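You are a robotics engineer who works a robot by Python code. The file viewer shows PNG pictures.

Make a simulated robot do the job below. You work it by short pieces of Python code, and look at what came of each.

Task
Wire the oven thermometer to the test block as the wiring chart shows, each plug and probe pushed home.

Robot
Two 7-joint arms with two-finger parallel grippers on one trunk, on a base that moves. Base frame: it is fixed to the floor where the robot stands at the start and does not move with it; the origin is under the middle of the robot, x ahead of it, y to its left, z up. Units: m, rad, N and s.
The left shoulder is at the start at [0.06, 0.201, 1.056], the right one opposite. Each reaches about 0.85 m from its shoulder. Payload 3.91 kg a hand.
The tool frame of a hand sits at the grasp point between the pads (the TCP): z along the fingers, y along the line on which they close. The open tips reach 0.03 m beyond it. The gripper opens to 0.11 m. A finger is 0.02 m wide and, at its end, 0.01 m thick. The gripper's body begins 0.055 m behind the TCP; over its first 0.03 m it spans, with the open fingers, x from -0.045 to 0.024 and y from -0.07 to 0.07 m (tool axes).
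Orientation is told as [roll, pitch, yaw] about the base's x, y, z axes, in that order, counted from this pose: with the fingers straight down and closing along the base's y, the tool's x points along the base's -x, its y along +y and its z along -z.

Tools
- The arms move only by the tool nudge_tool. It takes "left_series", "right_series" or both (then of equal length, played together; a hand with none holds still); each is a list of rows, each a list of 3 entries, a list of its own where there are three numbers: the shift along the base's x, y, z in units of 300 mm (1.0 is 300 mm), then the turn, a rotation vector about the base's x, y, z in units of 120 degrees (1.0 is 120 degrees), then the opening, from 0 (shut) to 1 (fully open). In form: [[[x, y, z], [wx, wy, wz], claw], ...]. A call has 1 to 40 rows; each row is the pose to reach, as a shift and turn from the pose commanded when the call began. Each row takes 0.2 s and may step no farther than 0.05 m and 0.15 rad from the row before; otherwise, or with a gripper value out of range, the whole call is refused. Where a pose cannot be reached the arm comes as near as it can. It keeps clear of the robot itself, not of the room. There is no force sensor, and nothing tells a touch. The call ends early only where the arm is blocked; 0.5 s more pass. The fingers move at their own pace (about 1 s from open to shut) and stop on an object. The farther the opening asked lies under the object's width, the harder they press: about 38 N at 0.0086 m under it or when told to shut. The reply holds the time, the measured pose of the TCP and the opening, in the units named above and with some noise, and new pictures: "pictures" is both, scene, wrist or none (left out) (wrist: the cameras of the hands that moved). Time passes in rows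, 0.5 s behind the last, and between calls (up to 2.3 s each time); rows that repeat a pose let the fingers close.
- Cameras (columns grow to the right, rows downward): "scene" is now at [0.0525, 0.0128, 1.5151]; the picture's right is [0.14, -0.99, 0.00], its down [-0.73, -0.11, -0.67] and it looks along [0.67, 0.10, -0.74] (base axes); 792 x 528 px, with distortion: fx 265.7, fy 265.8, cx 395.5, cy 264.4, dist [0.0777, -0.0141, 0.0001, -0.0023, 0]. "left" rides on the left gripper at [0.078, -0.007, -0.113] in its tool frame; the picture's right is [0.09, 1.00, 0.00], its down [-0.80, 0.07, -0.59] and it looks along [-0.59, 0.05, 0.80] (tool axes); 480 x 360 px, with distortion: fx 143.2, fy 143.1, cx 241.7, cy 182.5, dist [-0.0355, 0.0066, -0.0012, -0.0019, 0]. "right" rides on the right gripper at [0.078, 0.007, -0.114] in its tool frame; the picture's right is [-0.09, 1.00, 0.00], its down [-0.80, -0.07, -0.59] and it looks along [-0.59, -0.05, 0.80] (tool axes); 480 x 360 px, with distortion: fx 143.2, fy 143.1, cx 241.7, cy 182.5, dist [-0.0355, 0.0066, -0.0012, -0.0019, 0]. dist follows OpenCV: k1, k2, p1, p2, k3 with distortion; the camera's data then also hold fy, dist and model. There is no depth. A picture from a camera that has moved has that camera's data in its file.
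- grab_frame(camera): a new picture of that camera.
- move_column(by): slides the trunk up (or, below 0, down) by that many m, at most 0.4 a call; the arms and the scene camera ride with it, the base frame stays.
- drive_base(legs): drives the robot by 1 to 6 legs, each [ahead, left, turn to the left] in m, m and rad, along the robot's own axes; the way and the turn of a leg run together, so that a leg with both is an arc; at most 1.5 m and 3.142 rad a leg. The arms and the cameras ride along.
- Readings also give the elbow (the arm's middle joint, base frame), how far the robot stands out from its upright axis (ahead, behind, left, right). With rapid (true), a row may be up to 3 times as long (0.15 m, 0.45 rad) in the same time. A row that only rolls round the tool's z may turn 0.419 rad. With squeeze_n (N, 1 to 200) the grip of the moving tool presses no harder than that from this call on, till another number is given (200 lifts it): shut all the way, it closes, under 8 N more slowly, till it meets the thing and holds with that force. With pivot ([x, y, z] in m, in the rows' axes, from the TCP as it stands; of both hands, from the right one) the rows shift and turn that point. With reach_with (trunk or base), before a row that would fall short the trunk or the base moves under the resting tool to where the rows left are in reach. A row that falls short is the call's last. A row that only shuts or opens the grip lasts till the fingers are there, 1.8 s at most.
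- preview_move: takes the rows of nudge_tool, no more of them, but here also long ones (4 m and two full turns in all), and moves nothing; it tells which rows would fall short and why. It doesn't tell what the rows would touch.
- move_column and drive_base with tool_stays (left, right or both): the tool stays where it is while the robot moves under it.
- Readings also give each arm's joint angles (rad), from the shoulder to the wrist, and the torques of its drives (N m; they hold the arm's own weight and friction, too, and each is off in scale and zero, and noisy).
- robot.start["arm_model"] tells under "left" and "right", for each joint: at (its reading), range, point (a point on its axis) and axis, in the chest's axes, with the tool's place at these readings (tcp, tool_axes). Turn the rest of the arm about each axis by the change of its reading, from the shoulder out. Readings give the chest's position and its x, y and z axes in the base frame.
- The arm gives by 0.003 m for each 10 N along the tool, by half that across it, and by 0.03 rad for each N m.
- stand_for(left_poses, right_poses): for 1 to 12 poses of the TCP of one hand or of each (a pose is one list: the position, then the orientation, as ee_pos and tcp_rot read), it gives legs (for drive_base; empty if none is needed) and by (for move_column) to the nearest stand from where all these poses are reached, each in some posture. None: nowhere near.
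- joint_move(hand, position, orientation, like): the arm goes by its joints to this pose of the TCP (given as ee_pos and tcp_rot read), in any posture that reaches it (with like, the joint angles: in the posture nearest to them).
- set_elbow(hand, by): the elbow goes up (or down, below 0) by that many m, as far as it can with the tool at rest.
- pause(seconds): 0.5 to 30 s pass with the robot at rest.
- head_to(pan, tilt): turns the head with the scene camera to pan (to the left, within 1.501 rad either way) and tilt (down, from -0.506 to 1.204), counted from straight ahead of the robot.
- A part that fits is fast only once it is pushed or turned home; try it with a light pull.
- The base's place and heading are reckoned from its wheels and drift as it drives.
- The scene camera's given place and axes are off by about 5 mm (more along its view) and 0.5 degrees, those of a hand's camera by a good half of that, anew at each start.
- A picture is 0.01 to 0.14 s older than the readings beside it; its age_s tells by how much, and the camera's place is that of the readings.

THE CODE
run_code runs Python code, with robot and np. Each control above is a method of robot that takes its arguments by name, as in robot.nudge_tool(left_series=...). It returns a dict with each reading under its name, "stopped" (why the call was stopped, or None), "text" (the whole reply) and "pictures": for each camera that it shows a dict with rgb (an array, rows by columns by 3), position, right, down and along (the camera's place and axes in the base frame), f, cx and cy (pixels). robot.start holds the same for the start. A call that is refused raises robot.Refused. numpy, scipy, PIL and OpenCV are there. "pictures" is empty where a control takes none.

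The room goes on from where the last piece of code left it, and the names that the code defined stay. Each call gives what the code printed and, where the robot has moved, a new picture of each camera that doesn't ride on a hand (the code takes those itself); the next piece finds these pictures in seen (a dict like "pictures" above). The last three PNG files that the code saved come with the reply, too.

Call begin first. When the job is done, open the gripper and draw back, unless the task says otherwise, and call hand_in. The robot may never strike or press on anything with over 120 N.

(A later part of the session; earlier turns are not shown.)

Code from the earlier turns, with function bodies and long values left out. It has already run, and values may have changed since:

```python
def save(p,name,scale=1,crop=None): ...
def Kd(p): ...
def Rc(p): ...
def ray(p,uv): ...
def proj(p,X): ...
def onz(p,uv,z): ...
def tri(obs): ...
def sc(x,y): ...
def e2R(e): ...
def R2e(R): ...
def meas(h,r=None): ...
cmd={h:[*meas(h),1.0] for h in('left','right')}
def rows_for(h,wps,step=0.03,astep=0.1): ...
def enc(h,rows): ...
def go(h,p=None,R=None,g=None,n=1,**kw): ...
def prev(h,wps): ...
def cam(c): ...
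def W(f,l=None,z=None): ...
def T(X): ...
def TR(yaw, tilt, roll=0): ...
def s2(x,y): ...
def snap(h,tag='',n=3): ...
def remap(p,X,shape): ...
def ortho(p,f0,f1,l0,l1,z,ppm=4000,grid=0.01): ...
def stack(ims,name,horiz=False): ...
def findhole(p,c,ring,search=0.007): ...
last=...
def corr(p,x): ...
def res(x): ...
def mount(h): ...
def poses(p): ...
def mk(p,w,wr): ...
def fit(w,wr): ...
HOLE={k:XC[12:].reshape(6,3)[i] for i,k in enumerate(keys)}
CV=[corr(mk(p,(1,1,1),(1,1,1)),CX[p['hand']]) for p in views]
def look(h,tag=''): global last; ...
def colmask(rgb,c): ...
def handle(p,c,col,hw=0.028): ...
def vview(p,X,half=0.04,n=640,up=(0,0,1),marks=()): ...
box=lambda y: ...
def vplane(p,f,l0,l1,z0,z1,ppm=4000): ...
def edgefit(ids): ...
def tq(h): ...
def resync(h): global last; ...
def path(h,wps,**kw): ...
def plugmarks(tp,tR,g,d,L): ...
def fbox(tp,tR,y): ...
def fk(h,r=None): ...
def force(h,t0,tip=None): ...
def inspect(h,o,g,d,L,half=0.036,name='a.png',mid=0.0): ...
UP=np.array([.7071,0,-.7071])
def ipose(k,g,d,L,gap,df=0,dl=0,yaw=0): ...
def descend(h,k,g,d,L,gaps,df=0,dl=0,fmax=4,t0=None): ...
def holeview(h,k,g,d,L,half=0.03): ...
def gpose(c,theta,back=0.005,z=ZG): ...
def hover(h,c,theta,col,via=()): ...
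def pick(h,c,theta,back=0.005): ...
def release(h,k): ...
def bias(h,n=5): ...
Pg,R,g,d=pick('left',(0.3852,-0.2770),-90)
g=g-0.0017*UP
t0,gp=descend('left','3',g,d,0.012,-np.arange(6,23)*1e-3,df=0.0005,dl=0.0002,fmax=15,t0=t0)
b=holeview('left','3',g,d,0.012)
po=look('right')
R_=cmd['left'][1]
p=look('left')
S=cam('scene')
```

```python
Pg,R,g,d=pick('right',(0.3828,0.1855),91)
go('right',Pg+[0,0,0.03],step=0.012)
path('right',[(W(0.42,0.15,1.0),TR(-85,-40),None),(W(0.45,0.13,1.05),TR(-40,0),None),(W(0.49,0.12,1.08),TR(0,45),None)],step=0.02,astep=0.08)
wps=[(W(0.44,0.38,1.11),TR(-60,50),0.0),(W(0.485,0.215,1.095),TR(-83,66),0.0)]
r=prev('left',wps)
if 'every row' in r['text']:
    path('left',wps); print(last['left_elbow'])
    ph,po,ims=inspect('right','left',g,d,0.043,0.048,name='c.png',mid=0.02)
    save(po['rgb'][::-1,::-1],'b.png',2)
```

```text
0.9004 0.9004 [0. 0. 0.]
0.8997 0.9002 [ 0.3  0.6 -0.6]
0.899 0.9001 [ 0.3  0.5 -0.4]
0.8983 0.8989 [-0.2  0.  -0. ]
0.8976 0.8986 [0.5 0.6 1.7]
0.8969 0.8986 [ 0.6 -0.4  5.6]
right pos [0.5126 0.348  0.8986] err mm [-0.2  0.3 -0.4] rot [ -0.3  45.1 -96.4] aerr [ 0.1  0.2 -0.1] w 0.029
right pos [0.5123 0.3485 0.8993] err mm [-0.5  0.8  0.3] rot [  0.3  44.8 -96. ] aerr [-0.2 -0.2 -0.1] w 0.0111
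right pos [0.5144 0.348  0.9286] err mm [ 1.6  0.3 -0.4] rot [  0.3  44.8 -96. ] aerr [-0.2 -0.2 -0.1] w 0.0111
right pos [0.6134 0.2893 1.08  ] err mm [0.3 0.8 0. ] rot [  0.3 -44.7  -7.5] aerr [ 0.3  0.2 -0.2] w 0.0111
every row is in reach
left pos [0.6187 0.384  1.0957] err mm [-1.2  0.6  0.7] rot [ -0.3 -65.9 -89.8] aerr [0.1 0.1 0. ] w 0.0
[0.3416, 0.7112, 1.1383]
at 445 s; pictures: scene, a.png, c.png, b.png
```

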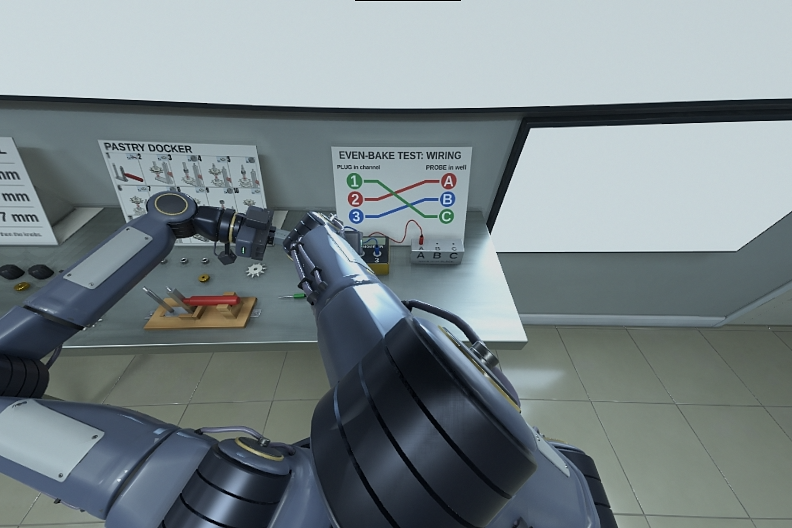

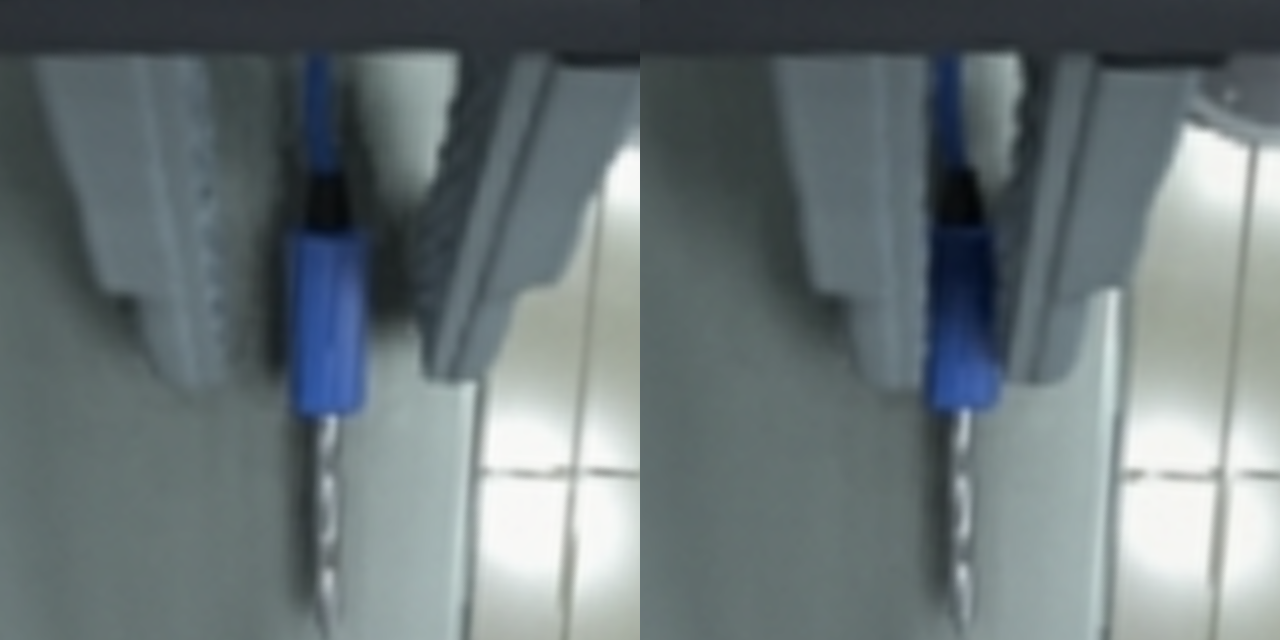

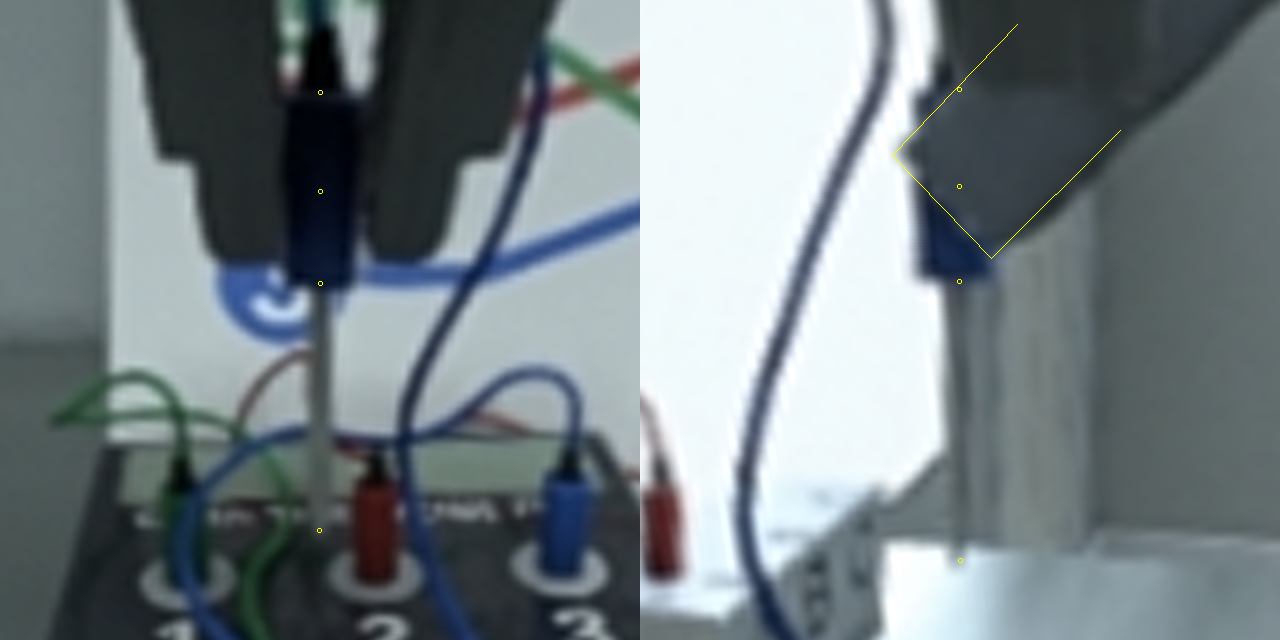

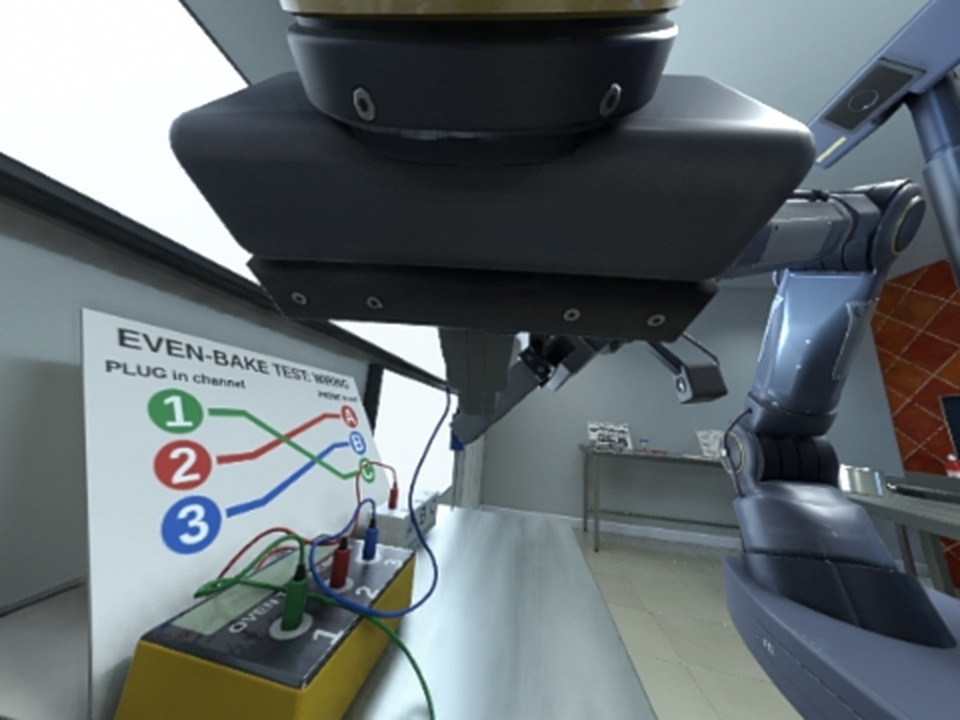

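```python
g=g-0.0008*UP; d=d+0.014*UP; d/=np.linalg.norm(d)
go('left',W(0.49,0.33,1.11),TR(-68,62))
wps=[(W(0.53,0.10,1.16),None,None),(W(0.56,0.08,1.23),None,None)]
prev('right',wps+[(W(0.58,0.0,1.27),None,None),(W(0.62,-0.13,1.2),None,None)]); path('right',wps,step=0.015)
p=look('left'); save(p['rgb'][::-1,::-1],'a.png',3,(140,150,340,330))
p=look('right'); save(p['rgb'][::-1,::-1],'b.png',2)
```

```text
left pos [0.6392 0.497  1.1117] err mm [0.1 0.1 1.7] rot [ -0.1 -62.2 -74.7] aerr [-0.2 -0.   0.3] w 0.0
every row is in reach
right pos [0.6773 0.2395 1.2287] err mm [-0.3 -0.6 -1.3] rot [  0.3 -44.6  -7.5] aerr [ 0.3  0.3 -0.2] w 0.0111
at 451 s; pictures: scene, a.png, b.png
```

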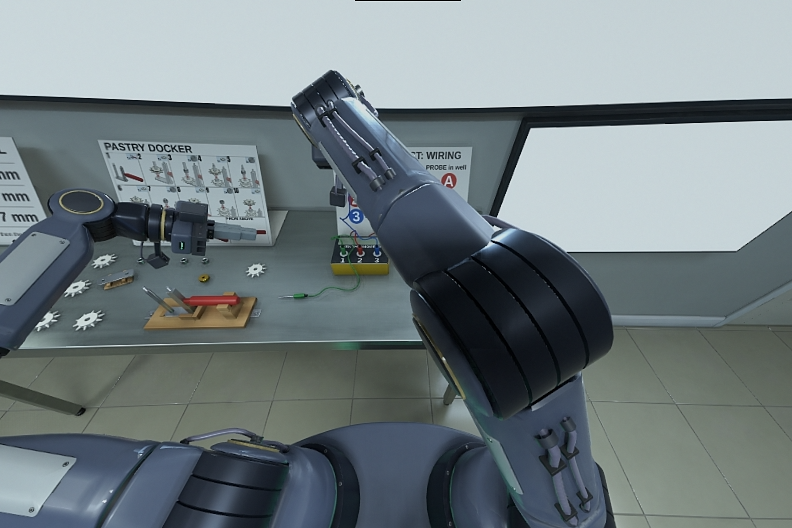

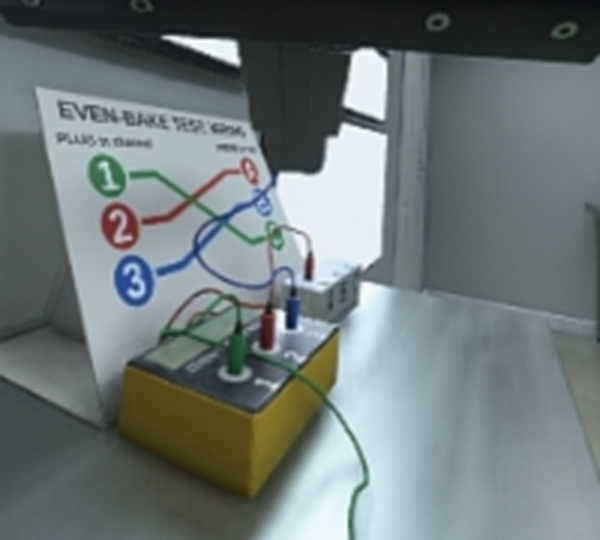

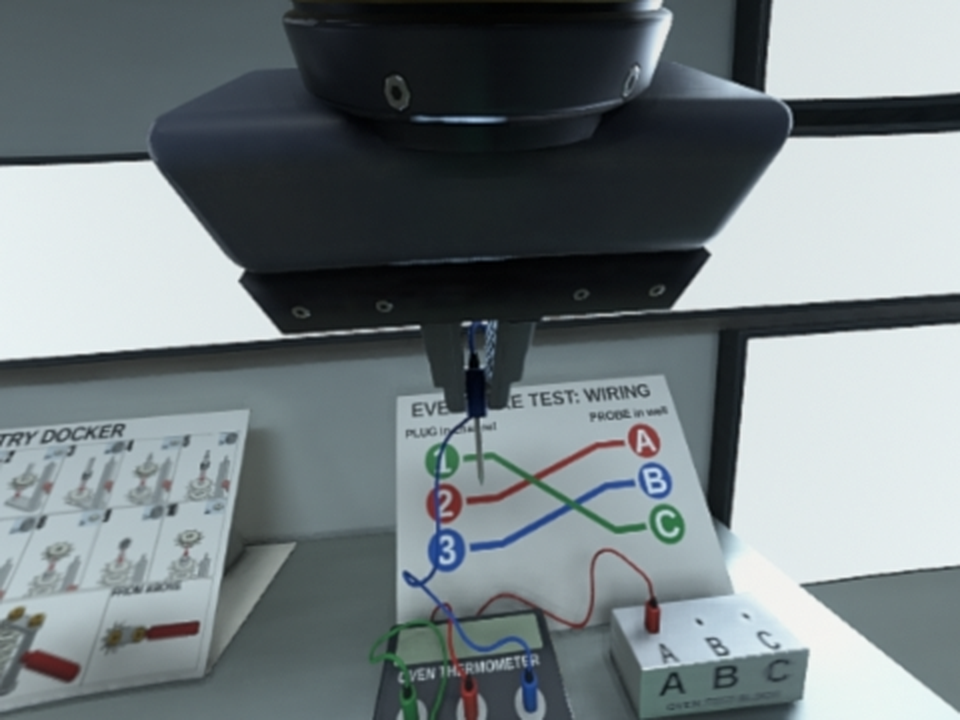

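```python
Pi,Ri=ipose('B',g,d,0.043,0.02); print(T(Pi))
wps=[(W(0.60,-0.02,1.23),None,None),(W(0.65,-0.13,1.18),Ri,None),(W(0.655,-0.14,1.08),None,None),(Pi+[0,0,0.02],None,None),(Pi,None,None)]
r=prev('right',wps)
if 'every row' in r['text']:
    path('right',wps,step=0.015)
    p=look('right'); save(p['rgb'][::-1,::-1],'b.png',2)
    go('left',W(0.50,0.20,1.11),TR(-68,58))
    p=look('left'); vview(p,W(0.65,-0.05,0.97),0.14,800).save('c.png')
    print(bias('right',4))
```

```text
[ 0.6234 -0.1336  1.0266]
every row is in reach
right pos [0.7132 0.0203 1.0255] err mm [-0.8 -0.  -1.1] rot [  0.1 -45.5  -7.2] aerr [0.1 0.3 0. ] w 0.0111
left pos [0.6316 0.3659 1.1092] err mm [-1.3 -0.7 -0.8] rot [  0.2 -57.9 -75.2] aerr [ 0.1 -0.1  0. ] w 0.0
[[-0.1 -0.9  0.1]
 [-0.  -0.6 -0.5]
 [-0.  -0.5 -0.7]
 [-0.5  0.1 -2. ]]
(array([-0.0002, -0.0004, -0.0008]), array([ 0.0021,  0.0032, -0.0018]))
at 460 s; pictures: scene, b.png, c.png
```

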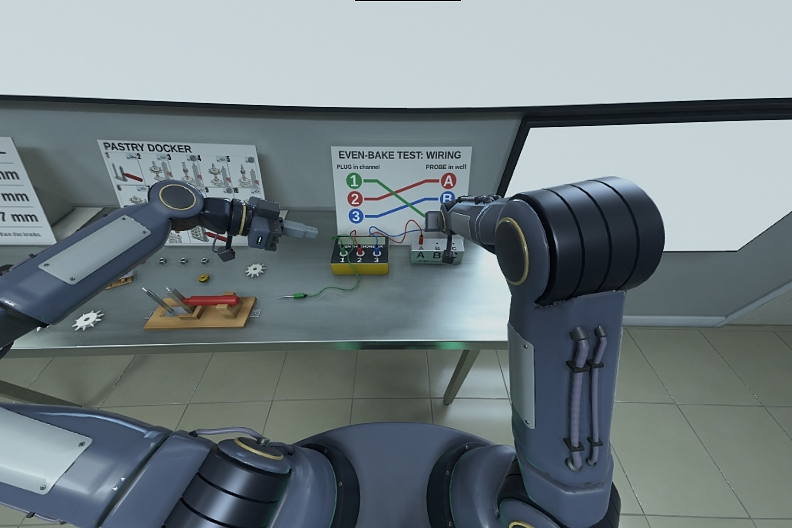

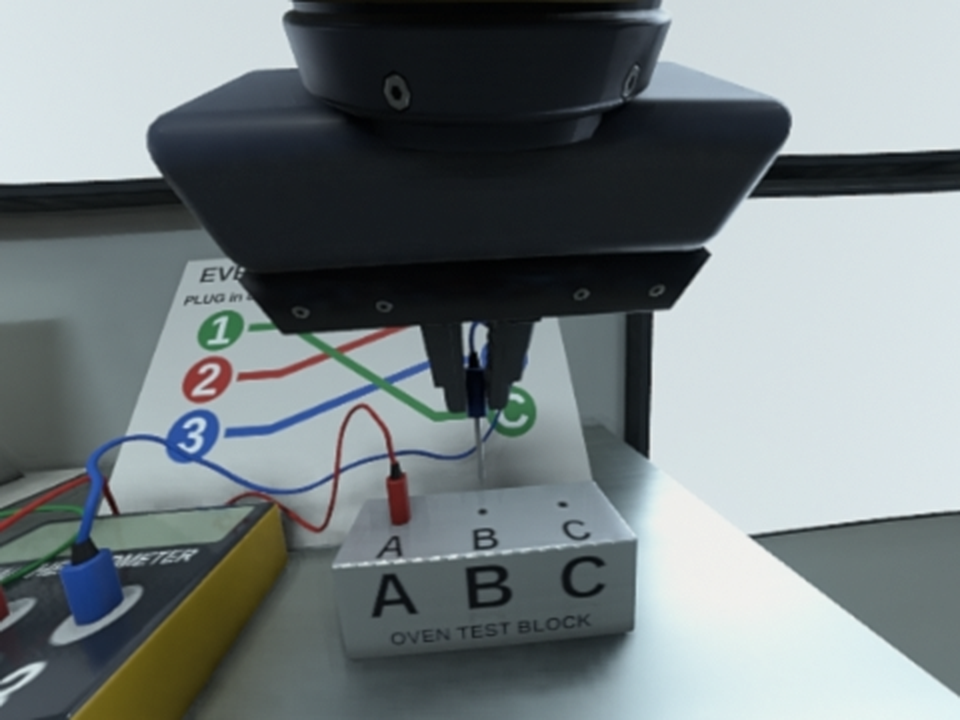

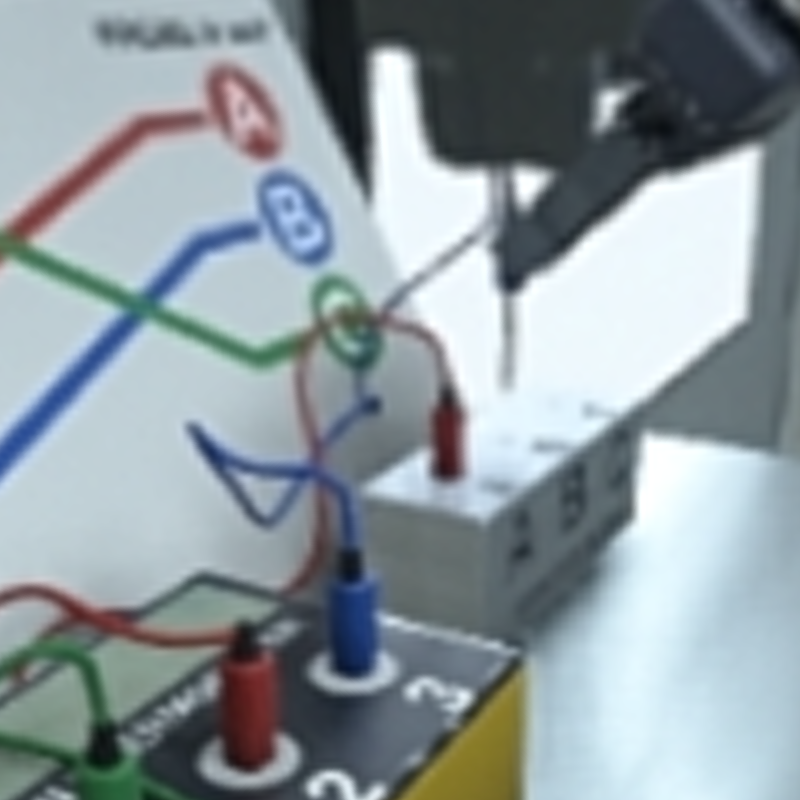

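```python
cmd['right'][0]=cmd['right'][0]+np.array([-0.0002,-0.0004,-0.0007])
Pi,Ri=ipose('B',g,d,0.043,0.005); go('right',Pi,Ri,step=0.006)
a=holeview('right','B',g,d,0.043)
t0,gp=descend('right','B',g,d,0.043,[0.003,0.002,0.001,0,-0.001,-0.002,-0.003,-0.004,-0.005,-0.007],fmax=3)
b=holeview('right','B',g,d,0.043); stack([a,b],'a.png',True)
```

```text
right pos [0.7149 0.0193 1.0113] err mm [ 0.9 -1.  -0.3] rot [  0.  -45.5  -7.2] aerr [ 0.   0.3 -0.1] w 0.0111
gap 3.0 F [0. 0. 0.] err [-0.1 -1.1 -0.3] w 0.0111
gap 2.0 F [-0.3  0.2  0.3] err [ 1.1 -0.6 -0.4] w 0.0111
gap 1.0 F [ 0.4  0.5 -1. ] err [ 0.2 -0.1 -1.2] w 0.0111
gap 0.0 F [ 0.1  0.2 -0.2] err [1.6 0.7 0.7] w 0.0111
gap -1.0 F [ 0.3  0.3 -0.3] err [-0.9  0.7  1.1] w 0.0111
gap -2.0 F [-0.8  0.3  0.6] err [0.5 0.3 0.2] w 0.0111
gap -3.0 F [-0.1  0.4 -0.2] err [0.2 0.1 1.1] w 0.0111
gap -4.0 F [-0.2  0.2 -0. ] err [ 1.6 -0.6  0.3] w 0.0111
gap -5.0 F [-0.3  0.3  0.1] err [-0.   0.6  0.7] w 0.0111
gap -7.0 F [-0.9  0.2  0.8] err [ 0.3  0.5 -0.3] w 0.0111
at 467 s; pictures: scene, a.png
```

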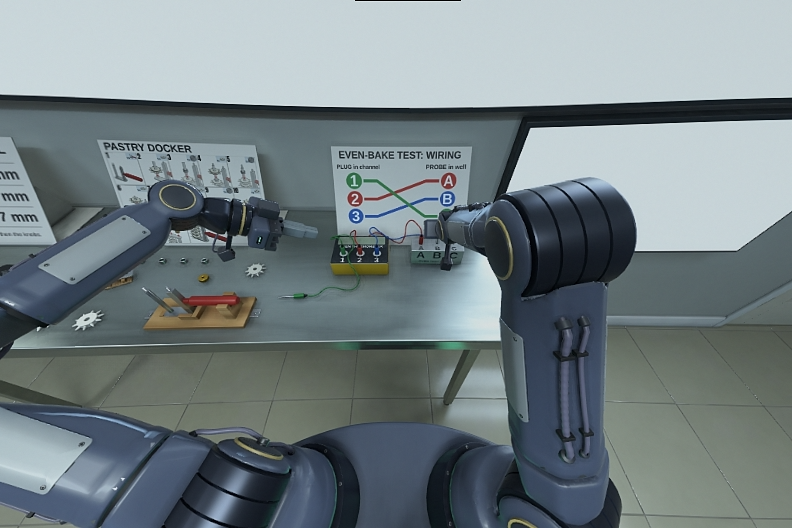

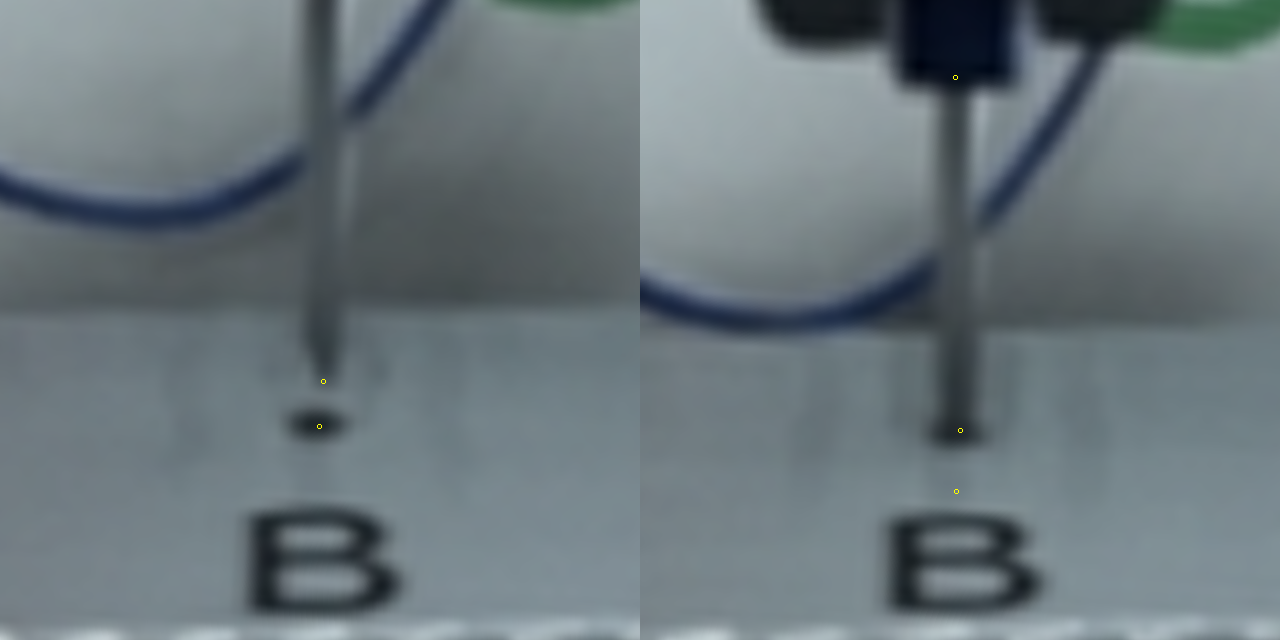

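```python
t0,gp=descend('right','B',g,d,0.043,-np.r_[10:41:3,42:56:1.5]*1e-3,fmax=16,t0=t0)
b=holeview('right','B',g,d,0.043); b.save('a.png'); save(CV[-1]['rgb'][::-1,::-1],'b.png',2)
```

```text
gap -10.0 F [ 0.1  0.3 -0.2] err [ 0.5 -0.2 -1.2] w 0.0111
gap -13.0 F [ 1.6  0.7 -2. ] err [ 0.2 -0.3  1.2] w 0.0111
gap -16.0 F [-0.4  0.2  0.3] err [ 0.5 -0.1  0.5] w 0.0111
gap -19.0 F [0.5 2.4 0.8] err [0.  0.4 1. ] w 0.0111
gap -22.0 F [ 1.6  1.8 -0. ] err [ 0.8 -0.9 -0.3] w 0.0111
gap -25.0 F [-0.3  2.6  2.9] err [-0.7 -0.   1.8] w 0.0111
gap -28.0 F [0.3 1.1 5. ] err [-1.3  1.6  3.2] w 0.0111
gap -31.0 F [0.7 0.6 4.2] err [1.  1.2 2.7] w 0.0111
gap -34.0 F [0.8 0.6 4. ] err [-1.   0.3  3.2] w 0.0111
gap -37.0 F [0.3 0.7 4.5] err [1.3 0.4 1.9] w 0.0111
gap -40.0 F [1.2 0.8 3.8] err [0.2 0.6 3. ] w 0.0111
gap -42.0 F [2.1 2.6 2.2] err [ 0.3 -1.   1.9] w 0.0111
gap -43.5 F [2.2 1.5 2.3] err [1.  0.5 2.7] w 0.0111
gap -45.0 F [2.4 2.6 2. ] err [-0.5  1.   2.4] w 0.0111
gap -46.5 F [1.4 1.  4.4] err [-0.1 -0.9  2. ] w 0.0111
gap -48.0 F [0.3 0.6 6.6] err [-0.1 -0.9  3.5] w 0.0111
gap -49.5 F [0.4 2.1 8.3] err [-0.2 -0.9  4.9] w 0.0111
gap -51.0 F [-0.6 -0.2 11.2] err [-0.3 -0.9  6.3] w 0.0111
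gap -52.5 F [-0.6 -0.3 13.9] err [-0.4 -0.8  7.7] w 0.0111
gap -54.0 F [-1.9 -0.9 16.6] err [-0.4 -0.8  9.1] w 0.0111
at 477 s; pictures: scene, a.png, b.png
```

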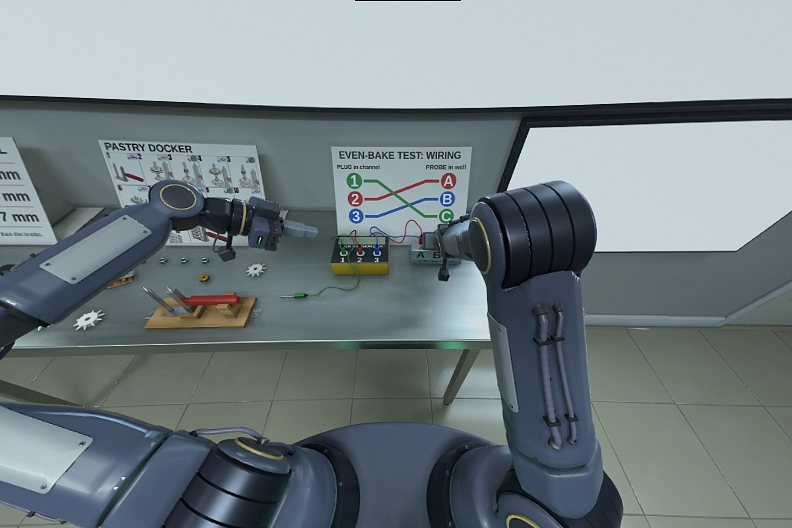

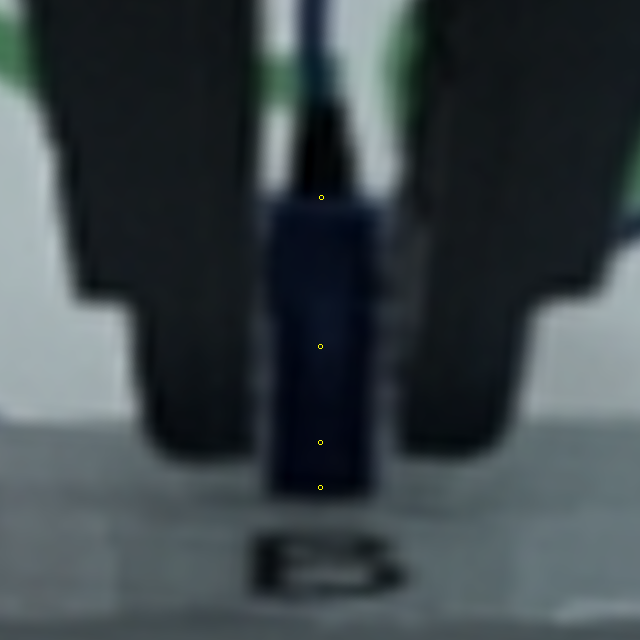

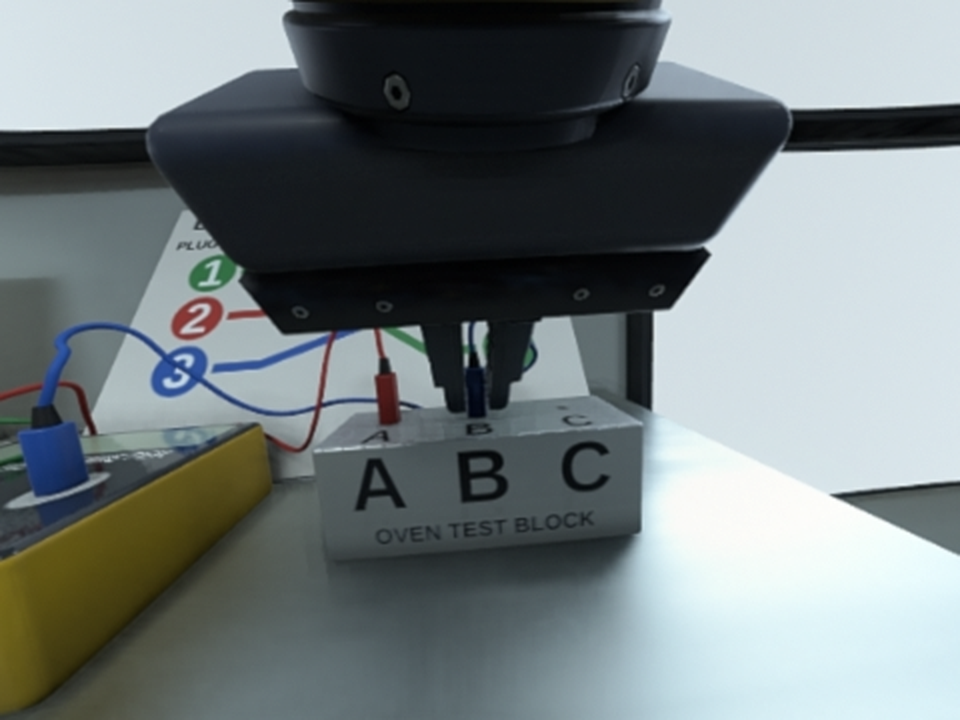

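```python
descend('right','B',g,d,0.043,-np.array([50,46.5,45.2])*1e-3,fmax=30,t0=t0)
release('right','B'); import shutil; shutil.copy('a.png','c.png')
R_=cmd['right'][1]
path('right',[(cmd['right'][0]-R_[:,2]*0.08,None,None),(W(0.46,-0.14,1.12),TR(0,25),None)],step=0.02)
p=look('right'); save(p['rgb'][::-1,::-1],'b.png',2)
path('left',[(W(0.44,0.42,1.14),TR(-45,40),None),(W(0.36,0.56,1.16),TR(-20,25),None)])
hd=hover('right',(0.4885,0.268),94,'g',[(W(0.44,0.05,1.12),TR(-45,-10),0.26)])
```

```text
gap -50.0 F [1.2 0.1 8.1] err [-0.1 -0.7  5.1] w 0.0111
gap -46.5 F [2.9 1.5 2.1] err [ 0.1 -0.7  1.8] w 0.0111
gap -45.2 F [3.4 1.7 0.1] err [ 0.2 -0.7  0.5] w 0.0111
right pos [0.7153 0.0198 0.9628] err mm [ 1.3 -0.5  1.4] rot [  0.  -45.6  -7.2] aerr [ 0.   0.2 -0.1] w 0.0222
right pos [0.6932 0.0239 0.9814] err mm [ 0.5  0.9 -0.9] rot [  0.  -45.4  -7.1] aerr [0.  0.4 0. ] w 0.0222
right pos [0.5513 0.0335 1.1189] err mm [ 0.1 -0.7 -1.1] rot [  0.1 -25.2  -6.9] aerr [ 0.1 -0.2  0.2] w 0.0222
left pos [0.5381 0.7423 1.1596] err mm [-0.4  1.1 -0.4] rot [  0.3 -25.2 -27.3] aerr [ 0.2 -0.3 -0. ] w 0.0
every row is in reach
right pos [0.63   0.4173 0.9432] err mm [ 1.1  0.9 -0.2] rot [ -0.3  44.9 -93.3] aerr [-0.1  0.2  0. ] w 0.029
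elbow [0.2461 0.0024 1.2428] [-0.937, 1.239, -0.658, 1.192, 1.309, 1.005, 1.382]
(array([0.4892, 0.2671, 0.8773]), np.float64(95.31988601293271), array([0.0288, 0.012 ]))
at 494 s; pictures: scene, c.png, b.png, a.png
```

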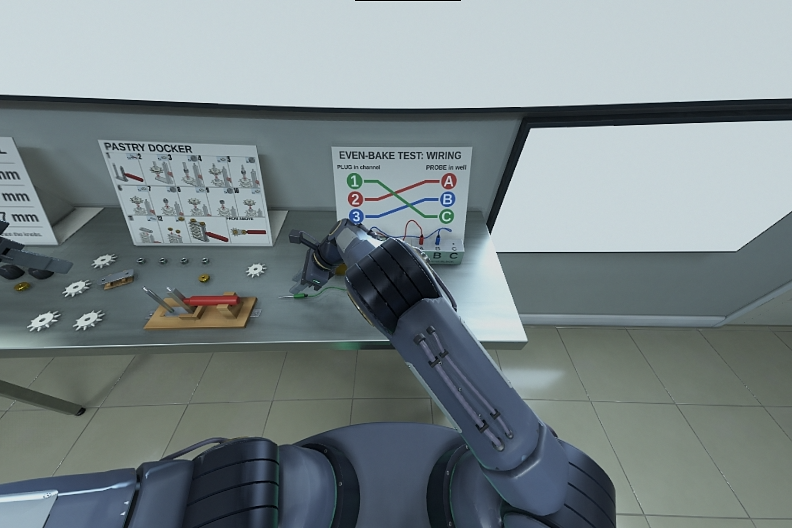

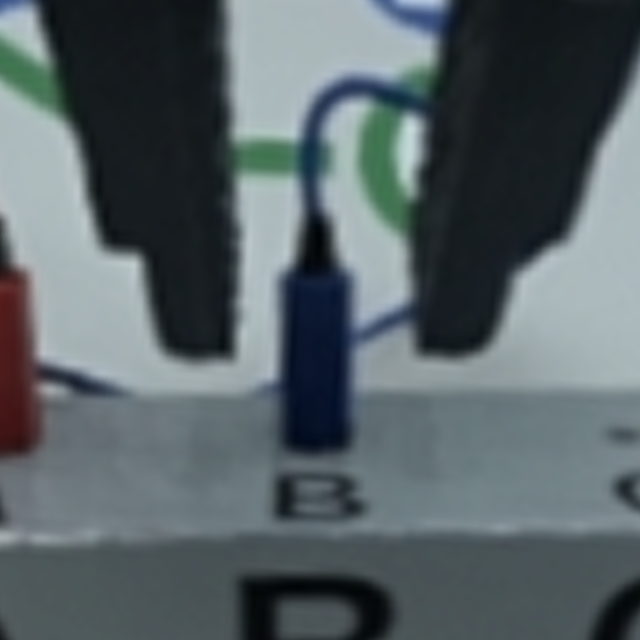

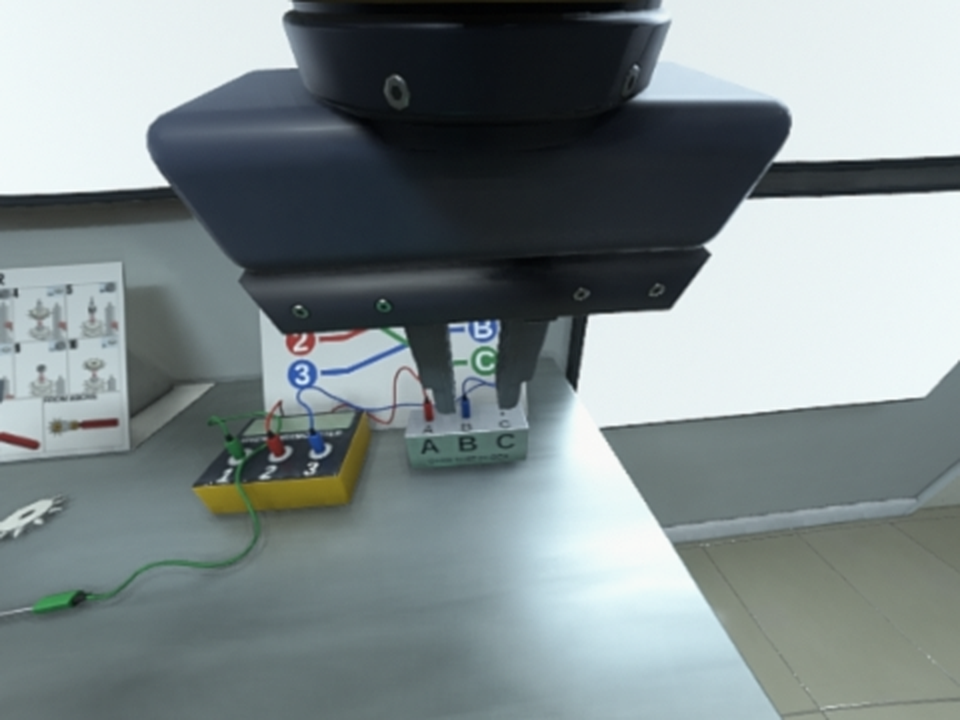

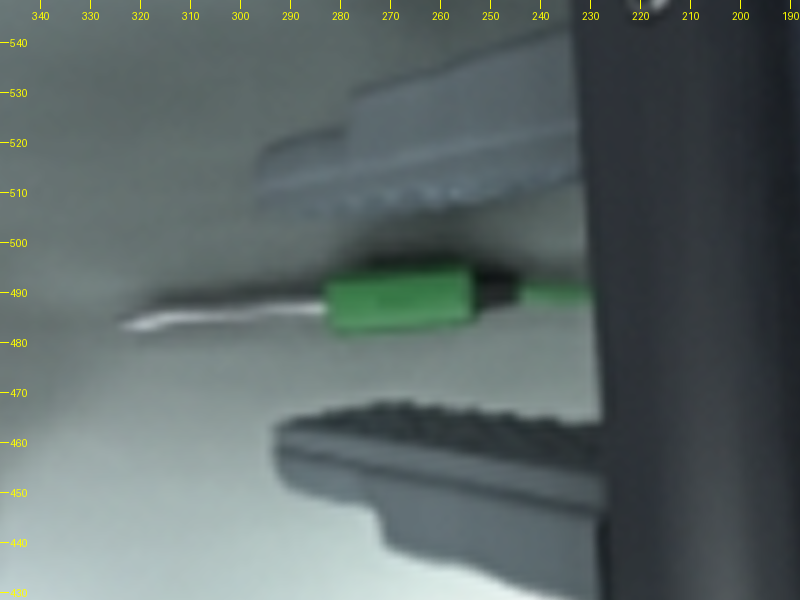

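```python
Pg,R,g,d=pick('right',(0.4886,0.2678),94.5)
go('right',Pg+[0,0,0.03],step=0.012)
path('right',[(W(0.48,0.22,1.0),TR(-85,-40),None),(W(0.48,0.17,1.05),TR(-40,0),None),(W(0.49,0.13,1.08),TR(0,45),None)],step=0.02,astep=0.08)
wps=[(W(0.44,0.39,1.11),TR(-60,50),0.0),(W(0.485,0.225,1.095),TR(-83,66),0.0)]
r=prev('left',wps)
if 'every row' in r['text']:
    path('left',wps); print(last['left_elbow'])
    ph,po,ims=inspect('right','left',g,d,0.043,0.048,name='c.png',mid=0.02)
    save(po['rgb'][::-1,::-1],'b.png',2)
```

```text
0.9004 0.9008 [-0.6 -0.7  0.4]
0.8997 0.8993 [-0.6 -0.7  0.5]
0.899 0.8992 [-0.1 -0.  -0.1]
0.8983 0.8989 [-0.6 -0.8  0.6]
0.8976 0.8979 [ 0.9 -0.1  1.1]
0.8969 0.8978 [ 0.1 -0.6  2.8]
right pos [0.6288 0.4161 0.8978] err mm [-0.3 -0.1 -0.3] rot [ -0.2  45.  -92.6] aerr [-0.   0.1  0.1] w 0.029
right pos [0.6288 0.416  0.8979] err mm [-0.3 -0.2 -0.2] rot [ -0.3  44.9 -92.8] aerr [-0.1  0.2  0.1] w 0.0111
right pos [0.6287 0.4165 0.9287] err mm [-0.4  0.3  0.6] rot [ -0.3  44.9 -92.8] aerr [-0.1  0.2  0.1] w 0.0111
right pos [0.6129 0.2985 1.0801] err mm [-1.4  0.1  0.1] rot [  0.1 -44.8  -7.1] aerr [0.1 0.2 0.1] w 0.0111
every row is in reach
left pos [0.6205 0.3939 1.0962] err mm [-0.6  0.6  1.2] rot [  0.2 -66.2 -90.3] aerr [-0.2 -0.1 -0. ] w 0.0
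[0.3379, 0.7139, 1.1401]
at 513 s; pictures: scene, a.png, c.png, b.png
```

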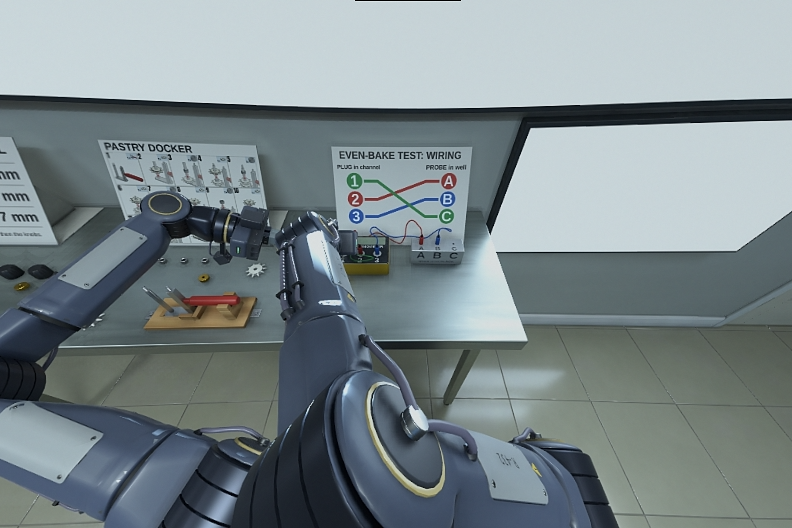

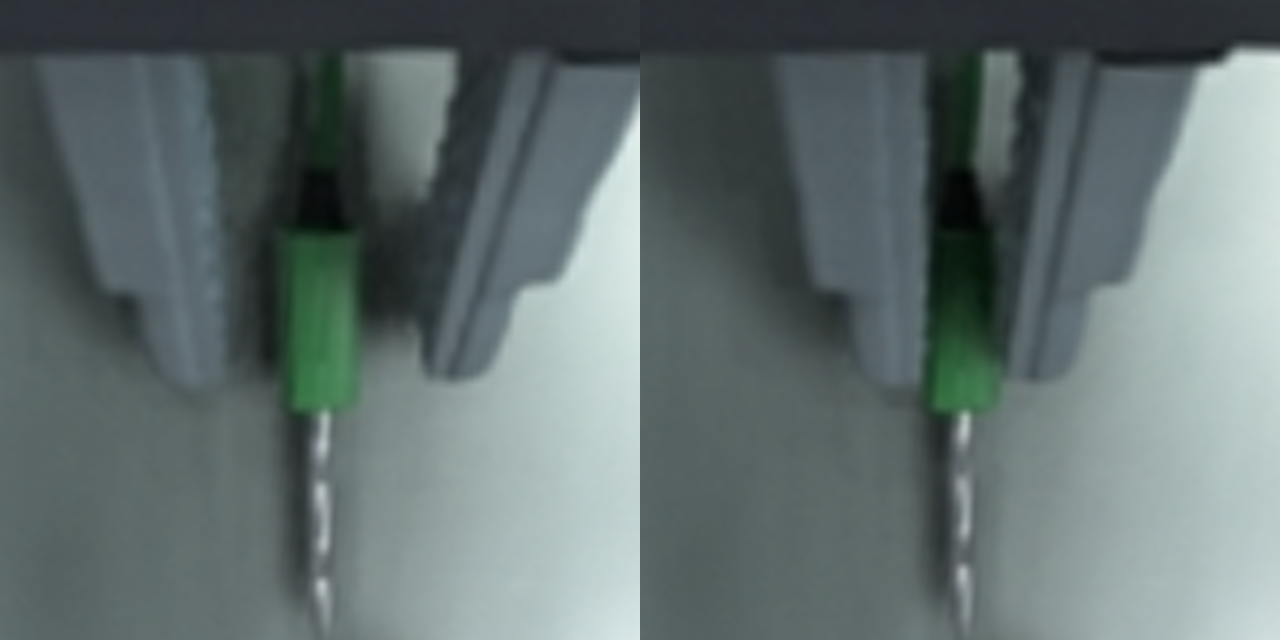

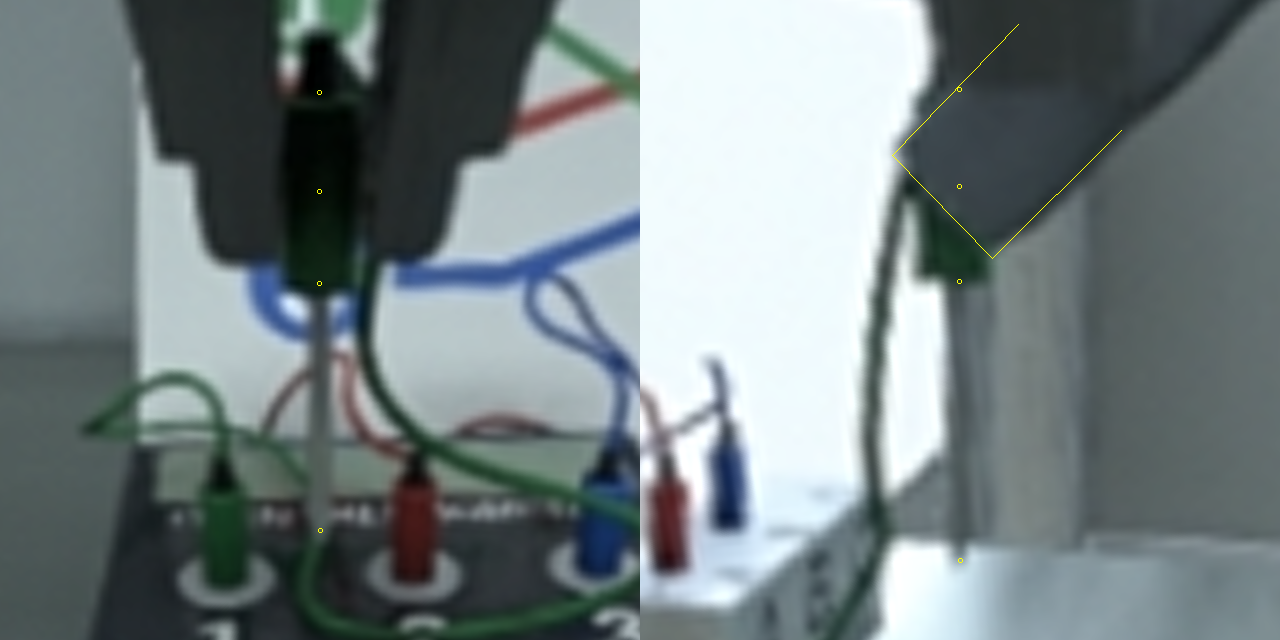

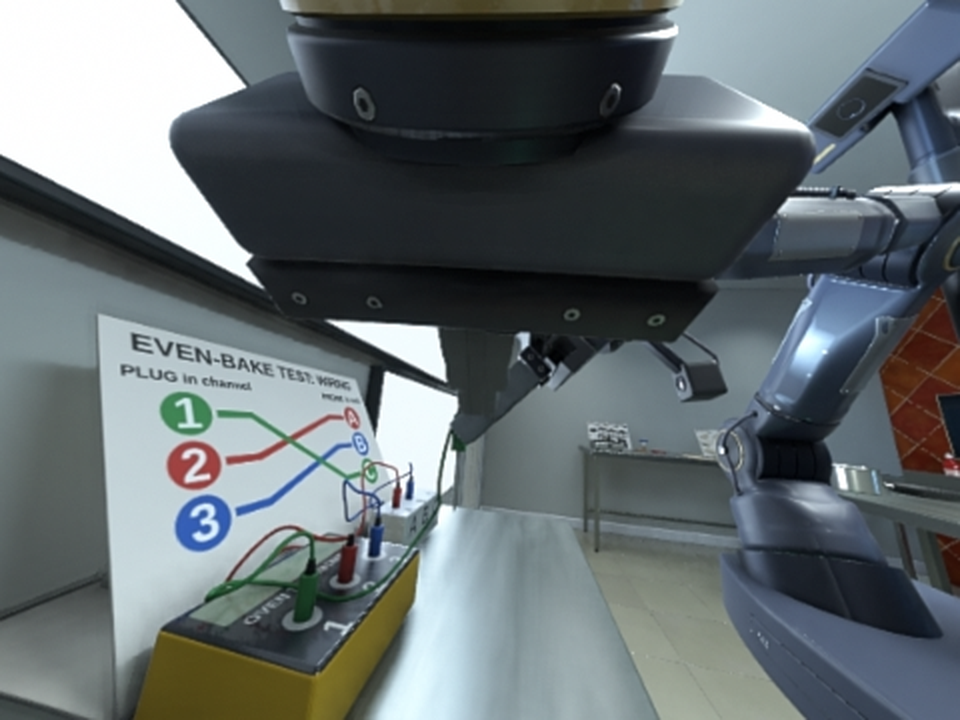

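```python
g=g-0.0008*UP; d=d+0.015*UP; d/=np.linalg.norm(d)
Pi,Ri=ipose('C',g,d,0.043,0.02); print(T(Pi))
go('left',W(0.49,0.27,1.12),TR(-68,58))
wps=[(W(0.52,0.0,1.07),Ri,None),(W(0.55,-0.12,1.05),None,None)]
r=prev('right',wps+[(Pi,None,None)])
path('right',wps,step=0.015); print(tq('right'))
p=look('right'); save(p['rgb'][::-1,::-1],'b.png',2)
go('left',W(0.47,0.17,1.11),TR(-55,50))
p=look('left'); vview(p,W(0.62,0.03,0.97),0.19,900).save('c.png')
```

```text
[ 0.6221 -0.1833  1.0268]
left pos [0.6305 0.4383 1.1205] err mm [-1.1  1.   0.5] rot [  0.1 -58.1 -74.8] aerr [-0.1 -0.1  0.3] w 0.0
every row is in reach
right pos [0.6427 0.0421 1.0503] err mm [-0.2 -0.8  0.3] rot [ -0.2 -45.7  -6.7] aerr [-0.1  0.2  0.3] w 0.0111
[-4.03 -6.06 -1.93 -4.91 -0.01 -0.57  0.02]
left pos [0.6    0.3401 1.1091] err mm [ 0.6 -0.5 -0.9] rot [  0.1 -49.8 -61.7] aerr [0.2 0.1 0.5] w 0.0
at 521 s; pictures: scene, b.png, c.png
```

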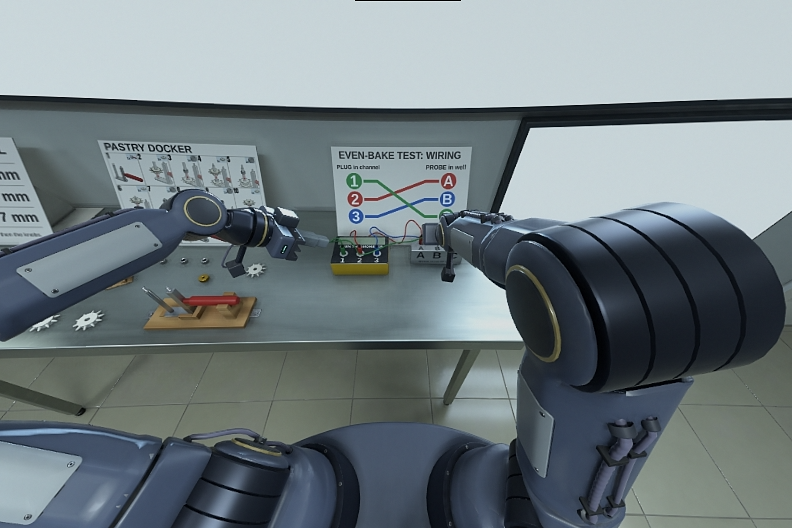

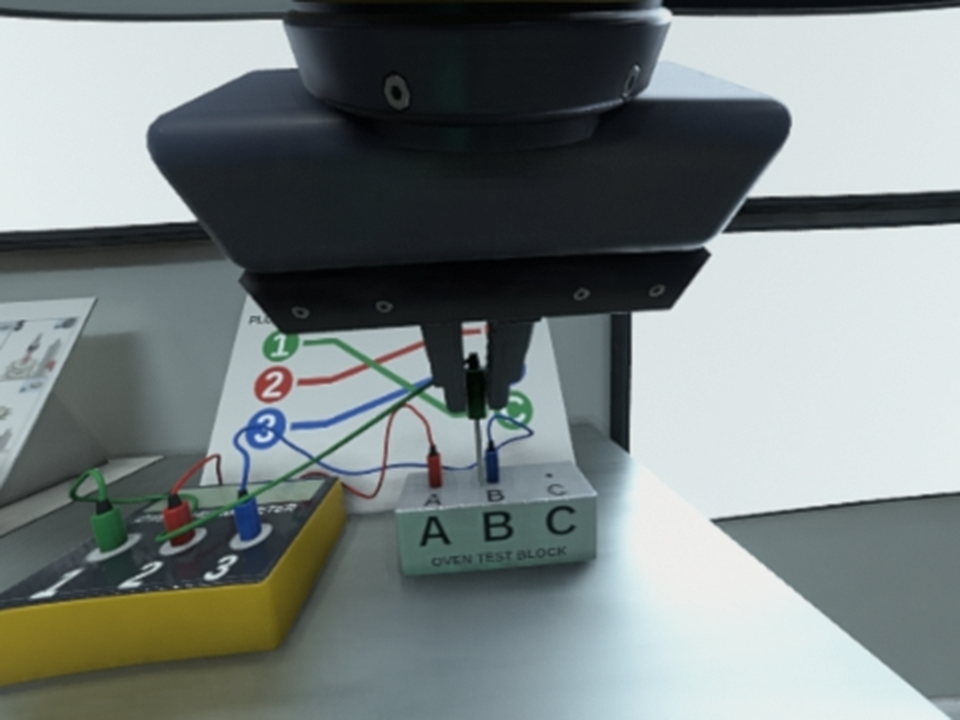

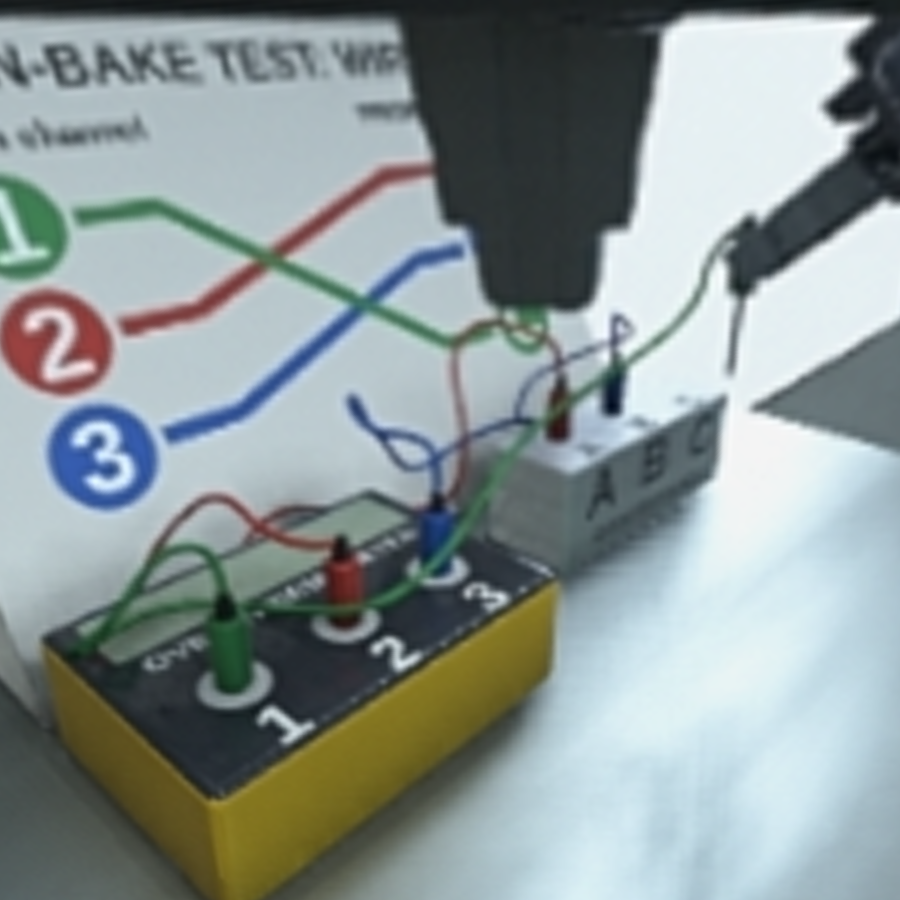

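```python
t0=tq('right')
for w in [W(0.57,-0.155,1.04),W(0.585,-0.18,1.032),Pi]:
    go('right',w,Ri,step=0.01); print(force('right',t0).round(1))
p=look('right'); save(p['rgb'][::-1,::-1],'b.png',2)
M=plugmarks(p['tp'],p['tR'],g,d,0.043); vview(p,M[2],0.05,marks=M+[W(HOLE['C'])]).save('a.png')
p=look('left'); vview(p,W(0.62,0.03,0.97),0.19,900).save('c.png')
```

```text
right pos [0.6583 0.005  1.0415] err mm [-0.2 -0.7  1.5] rot [ -0.1 -45.6  -6.9] aerr [-0.   0.3  0.2] w 0.0111
[ 0.7 -1.2 -0.5]
right pos [ 0.67   -0.021   1.0326] err mm [-0.2 -0.   0.6] rot [ -0.1 -45.6  -6.9] aerr [-0.   0.3  0.2] w 0.0111
[ 4.  -1.4 -4. ]
right pos [ 0.707  -0.0291  1.0275] err mm [ 0.4 -0.2  0.7] rot [ -0.1 -45.5  -6.8] aerr [-0.   0.4  0.2] w 0.0111
[ 7.5 -1.4 -7.3]
at 526 s; pictures: scene, b.png, a.png, c.png
```

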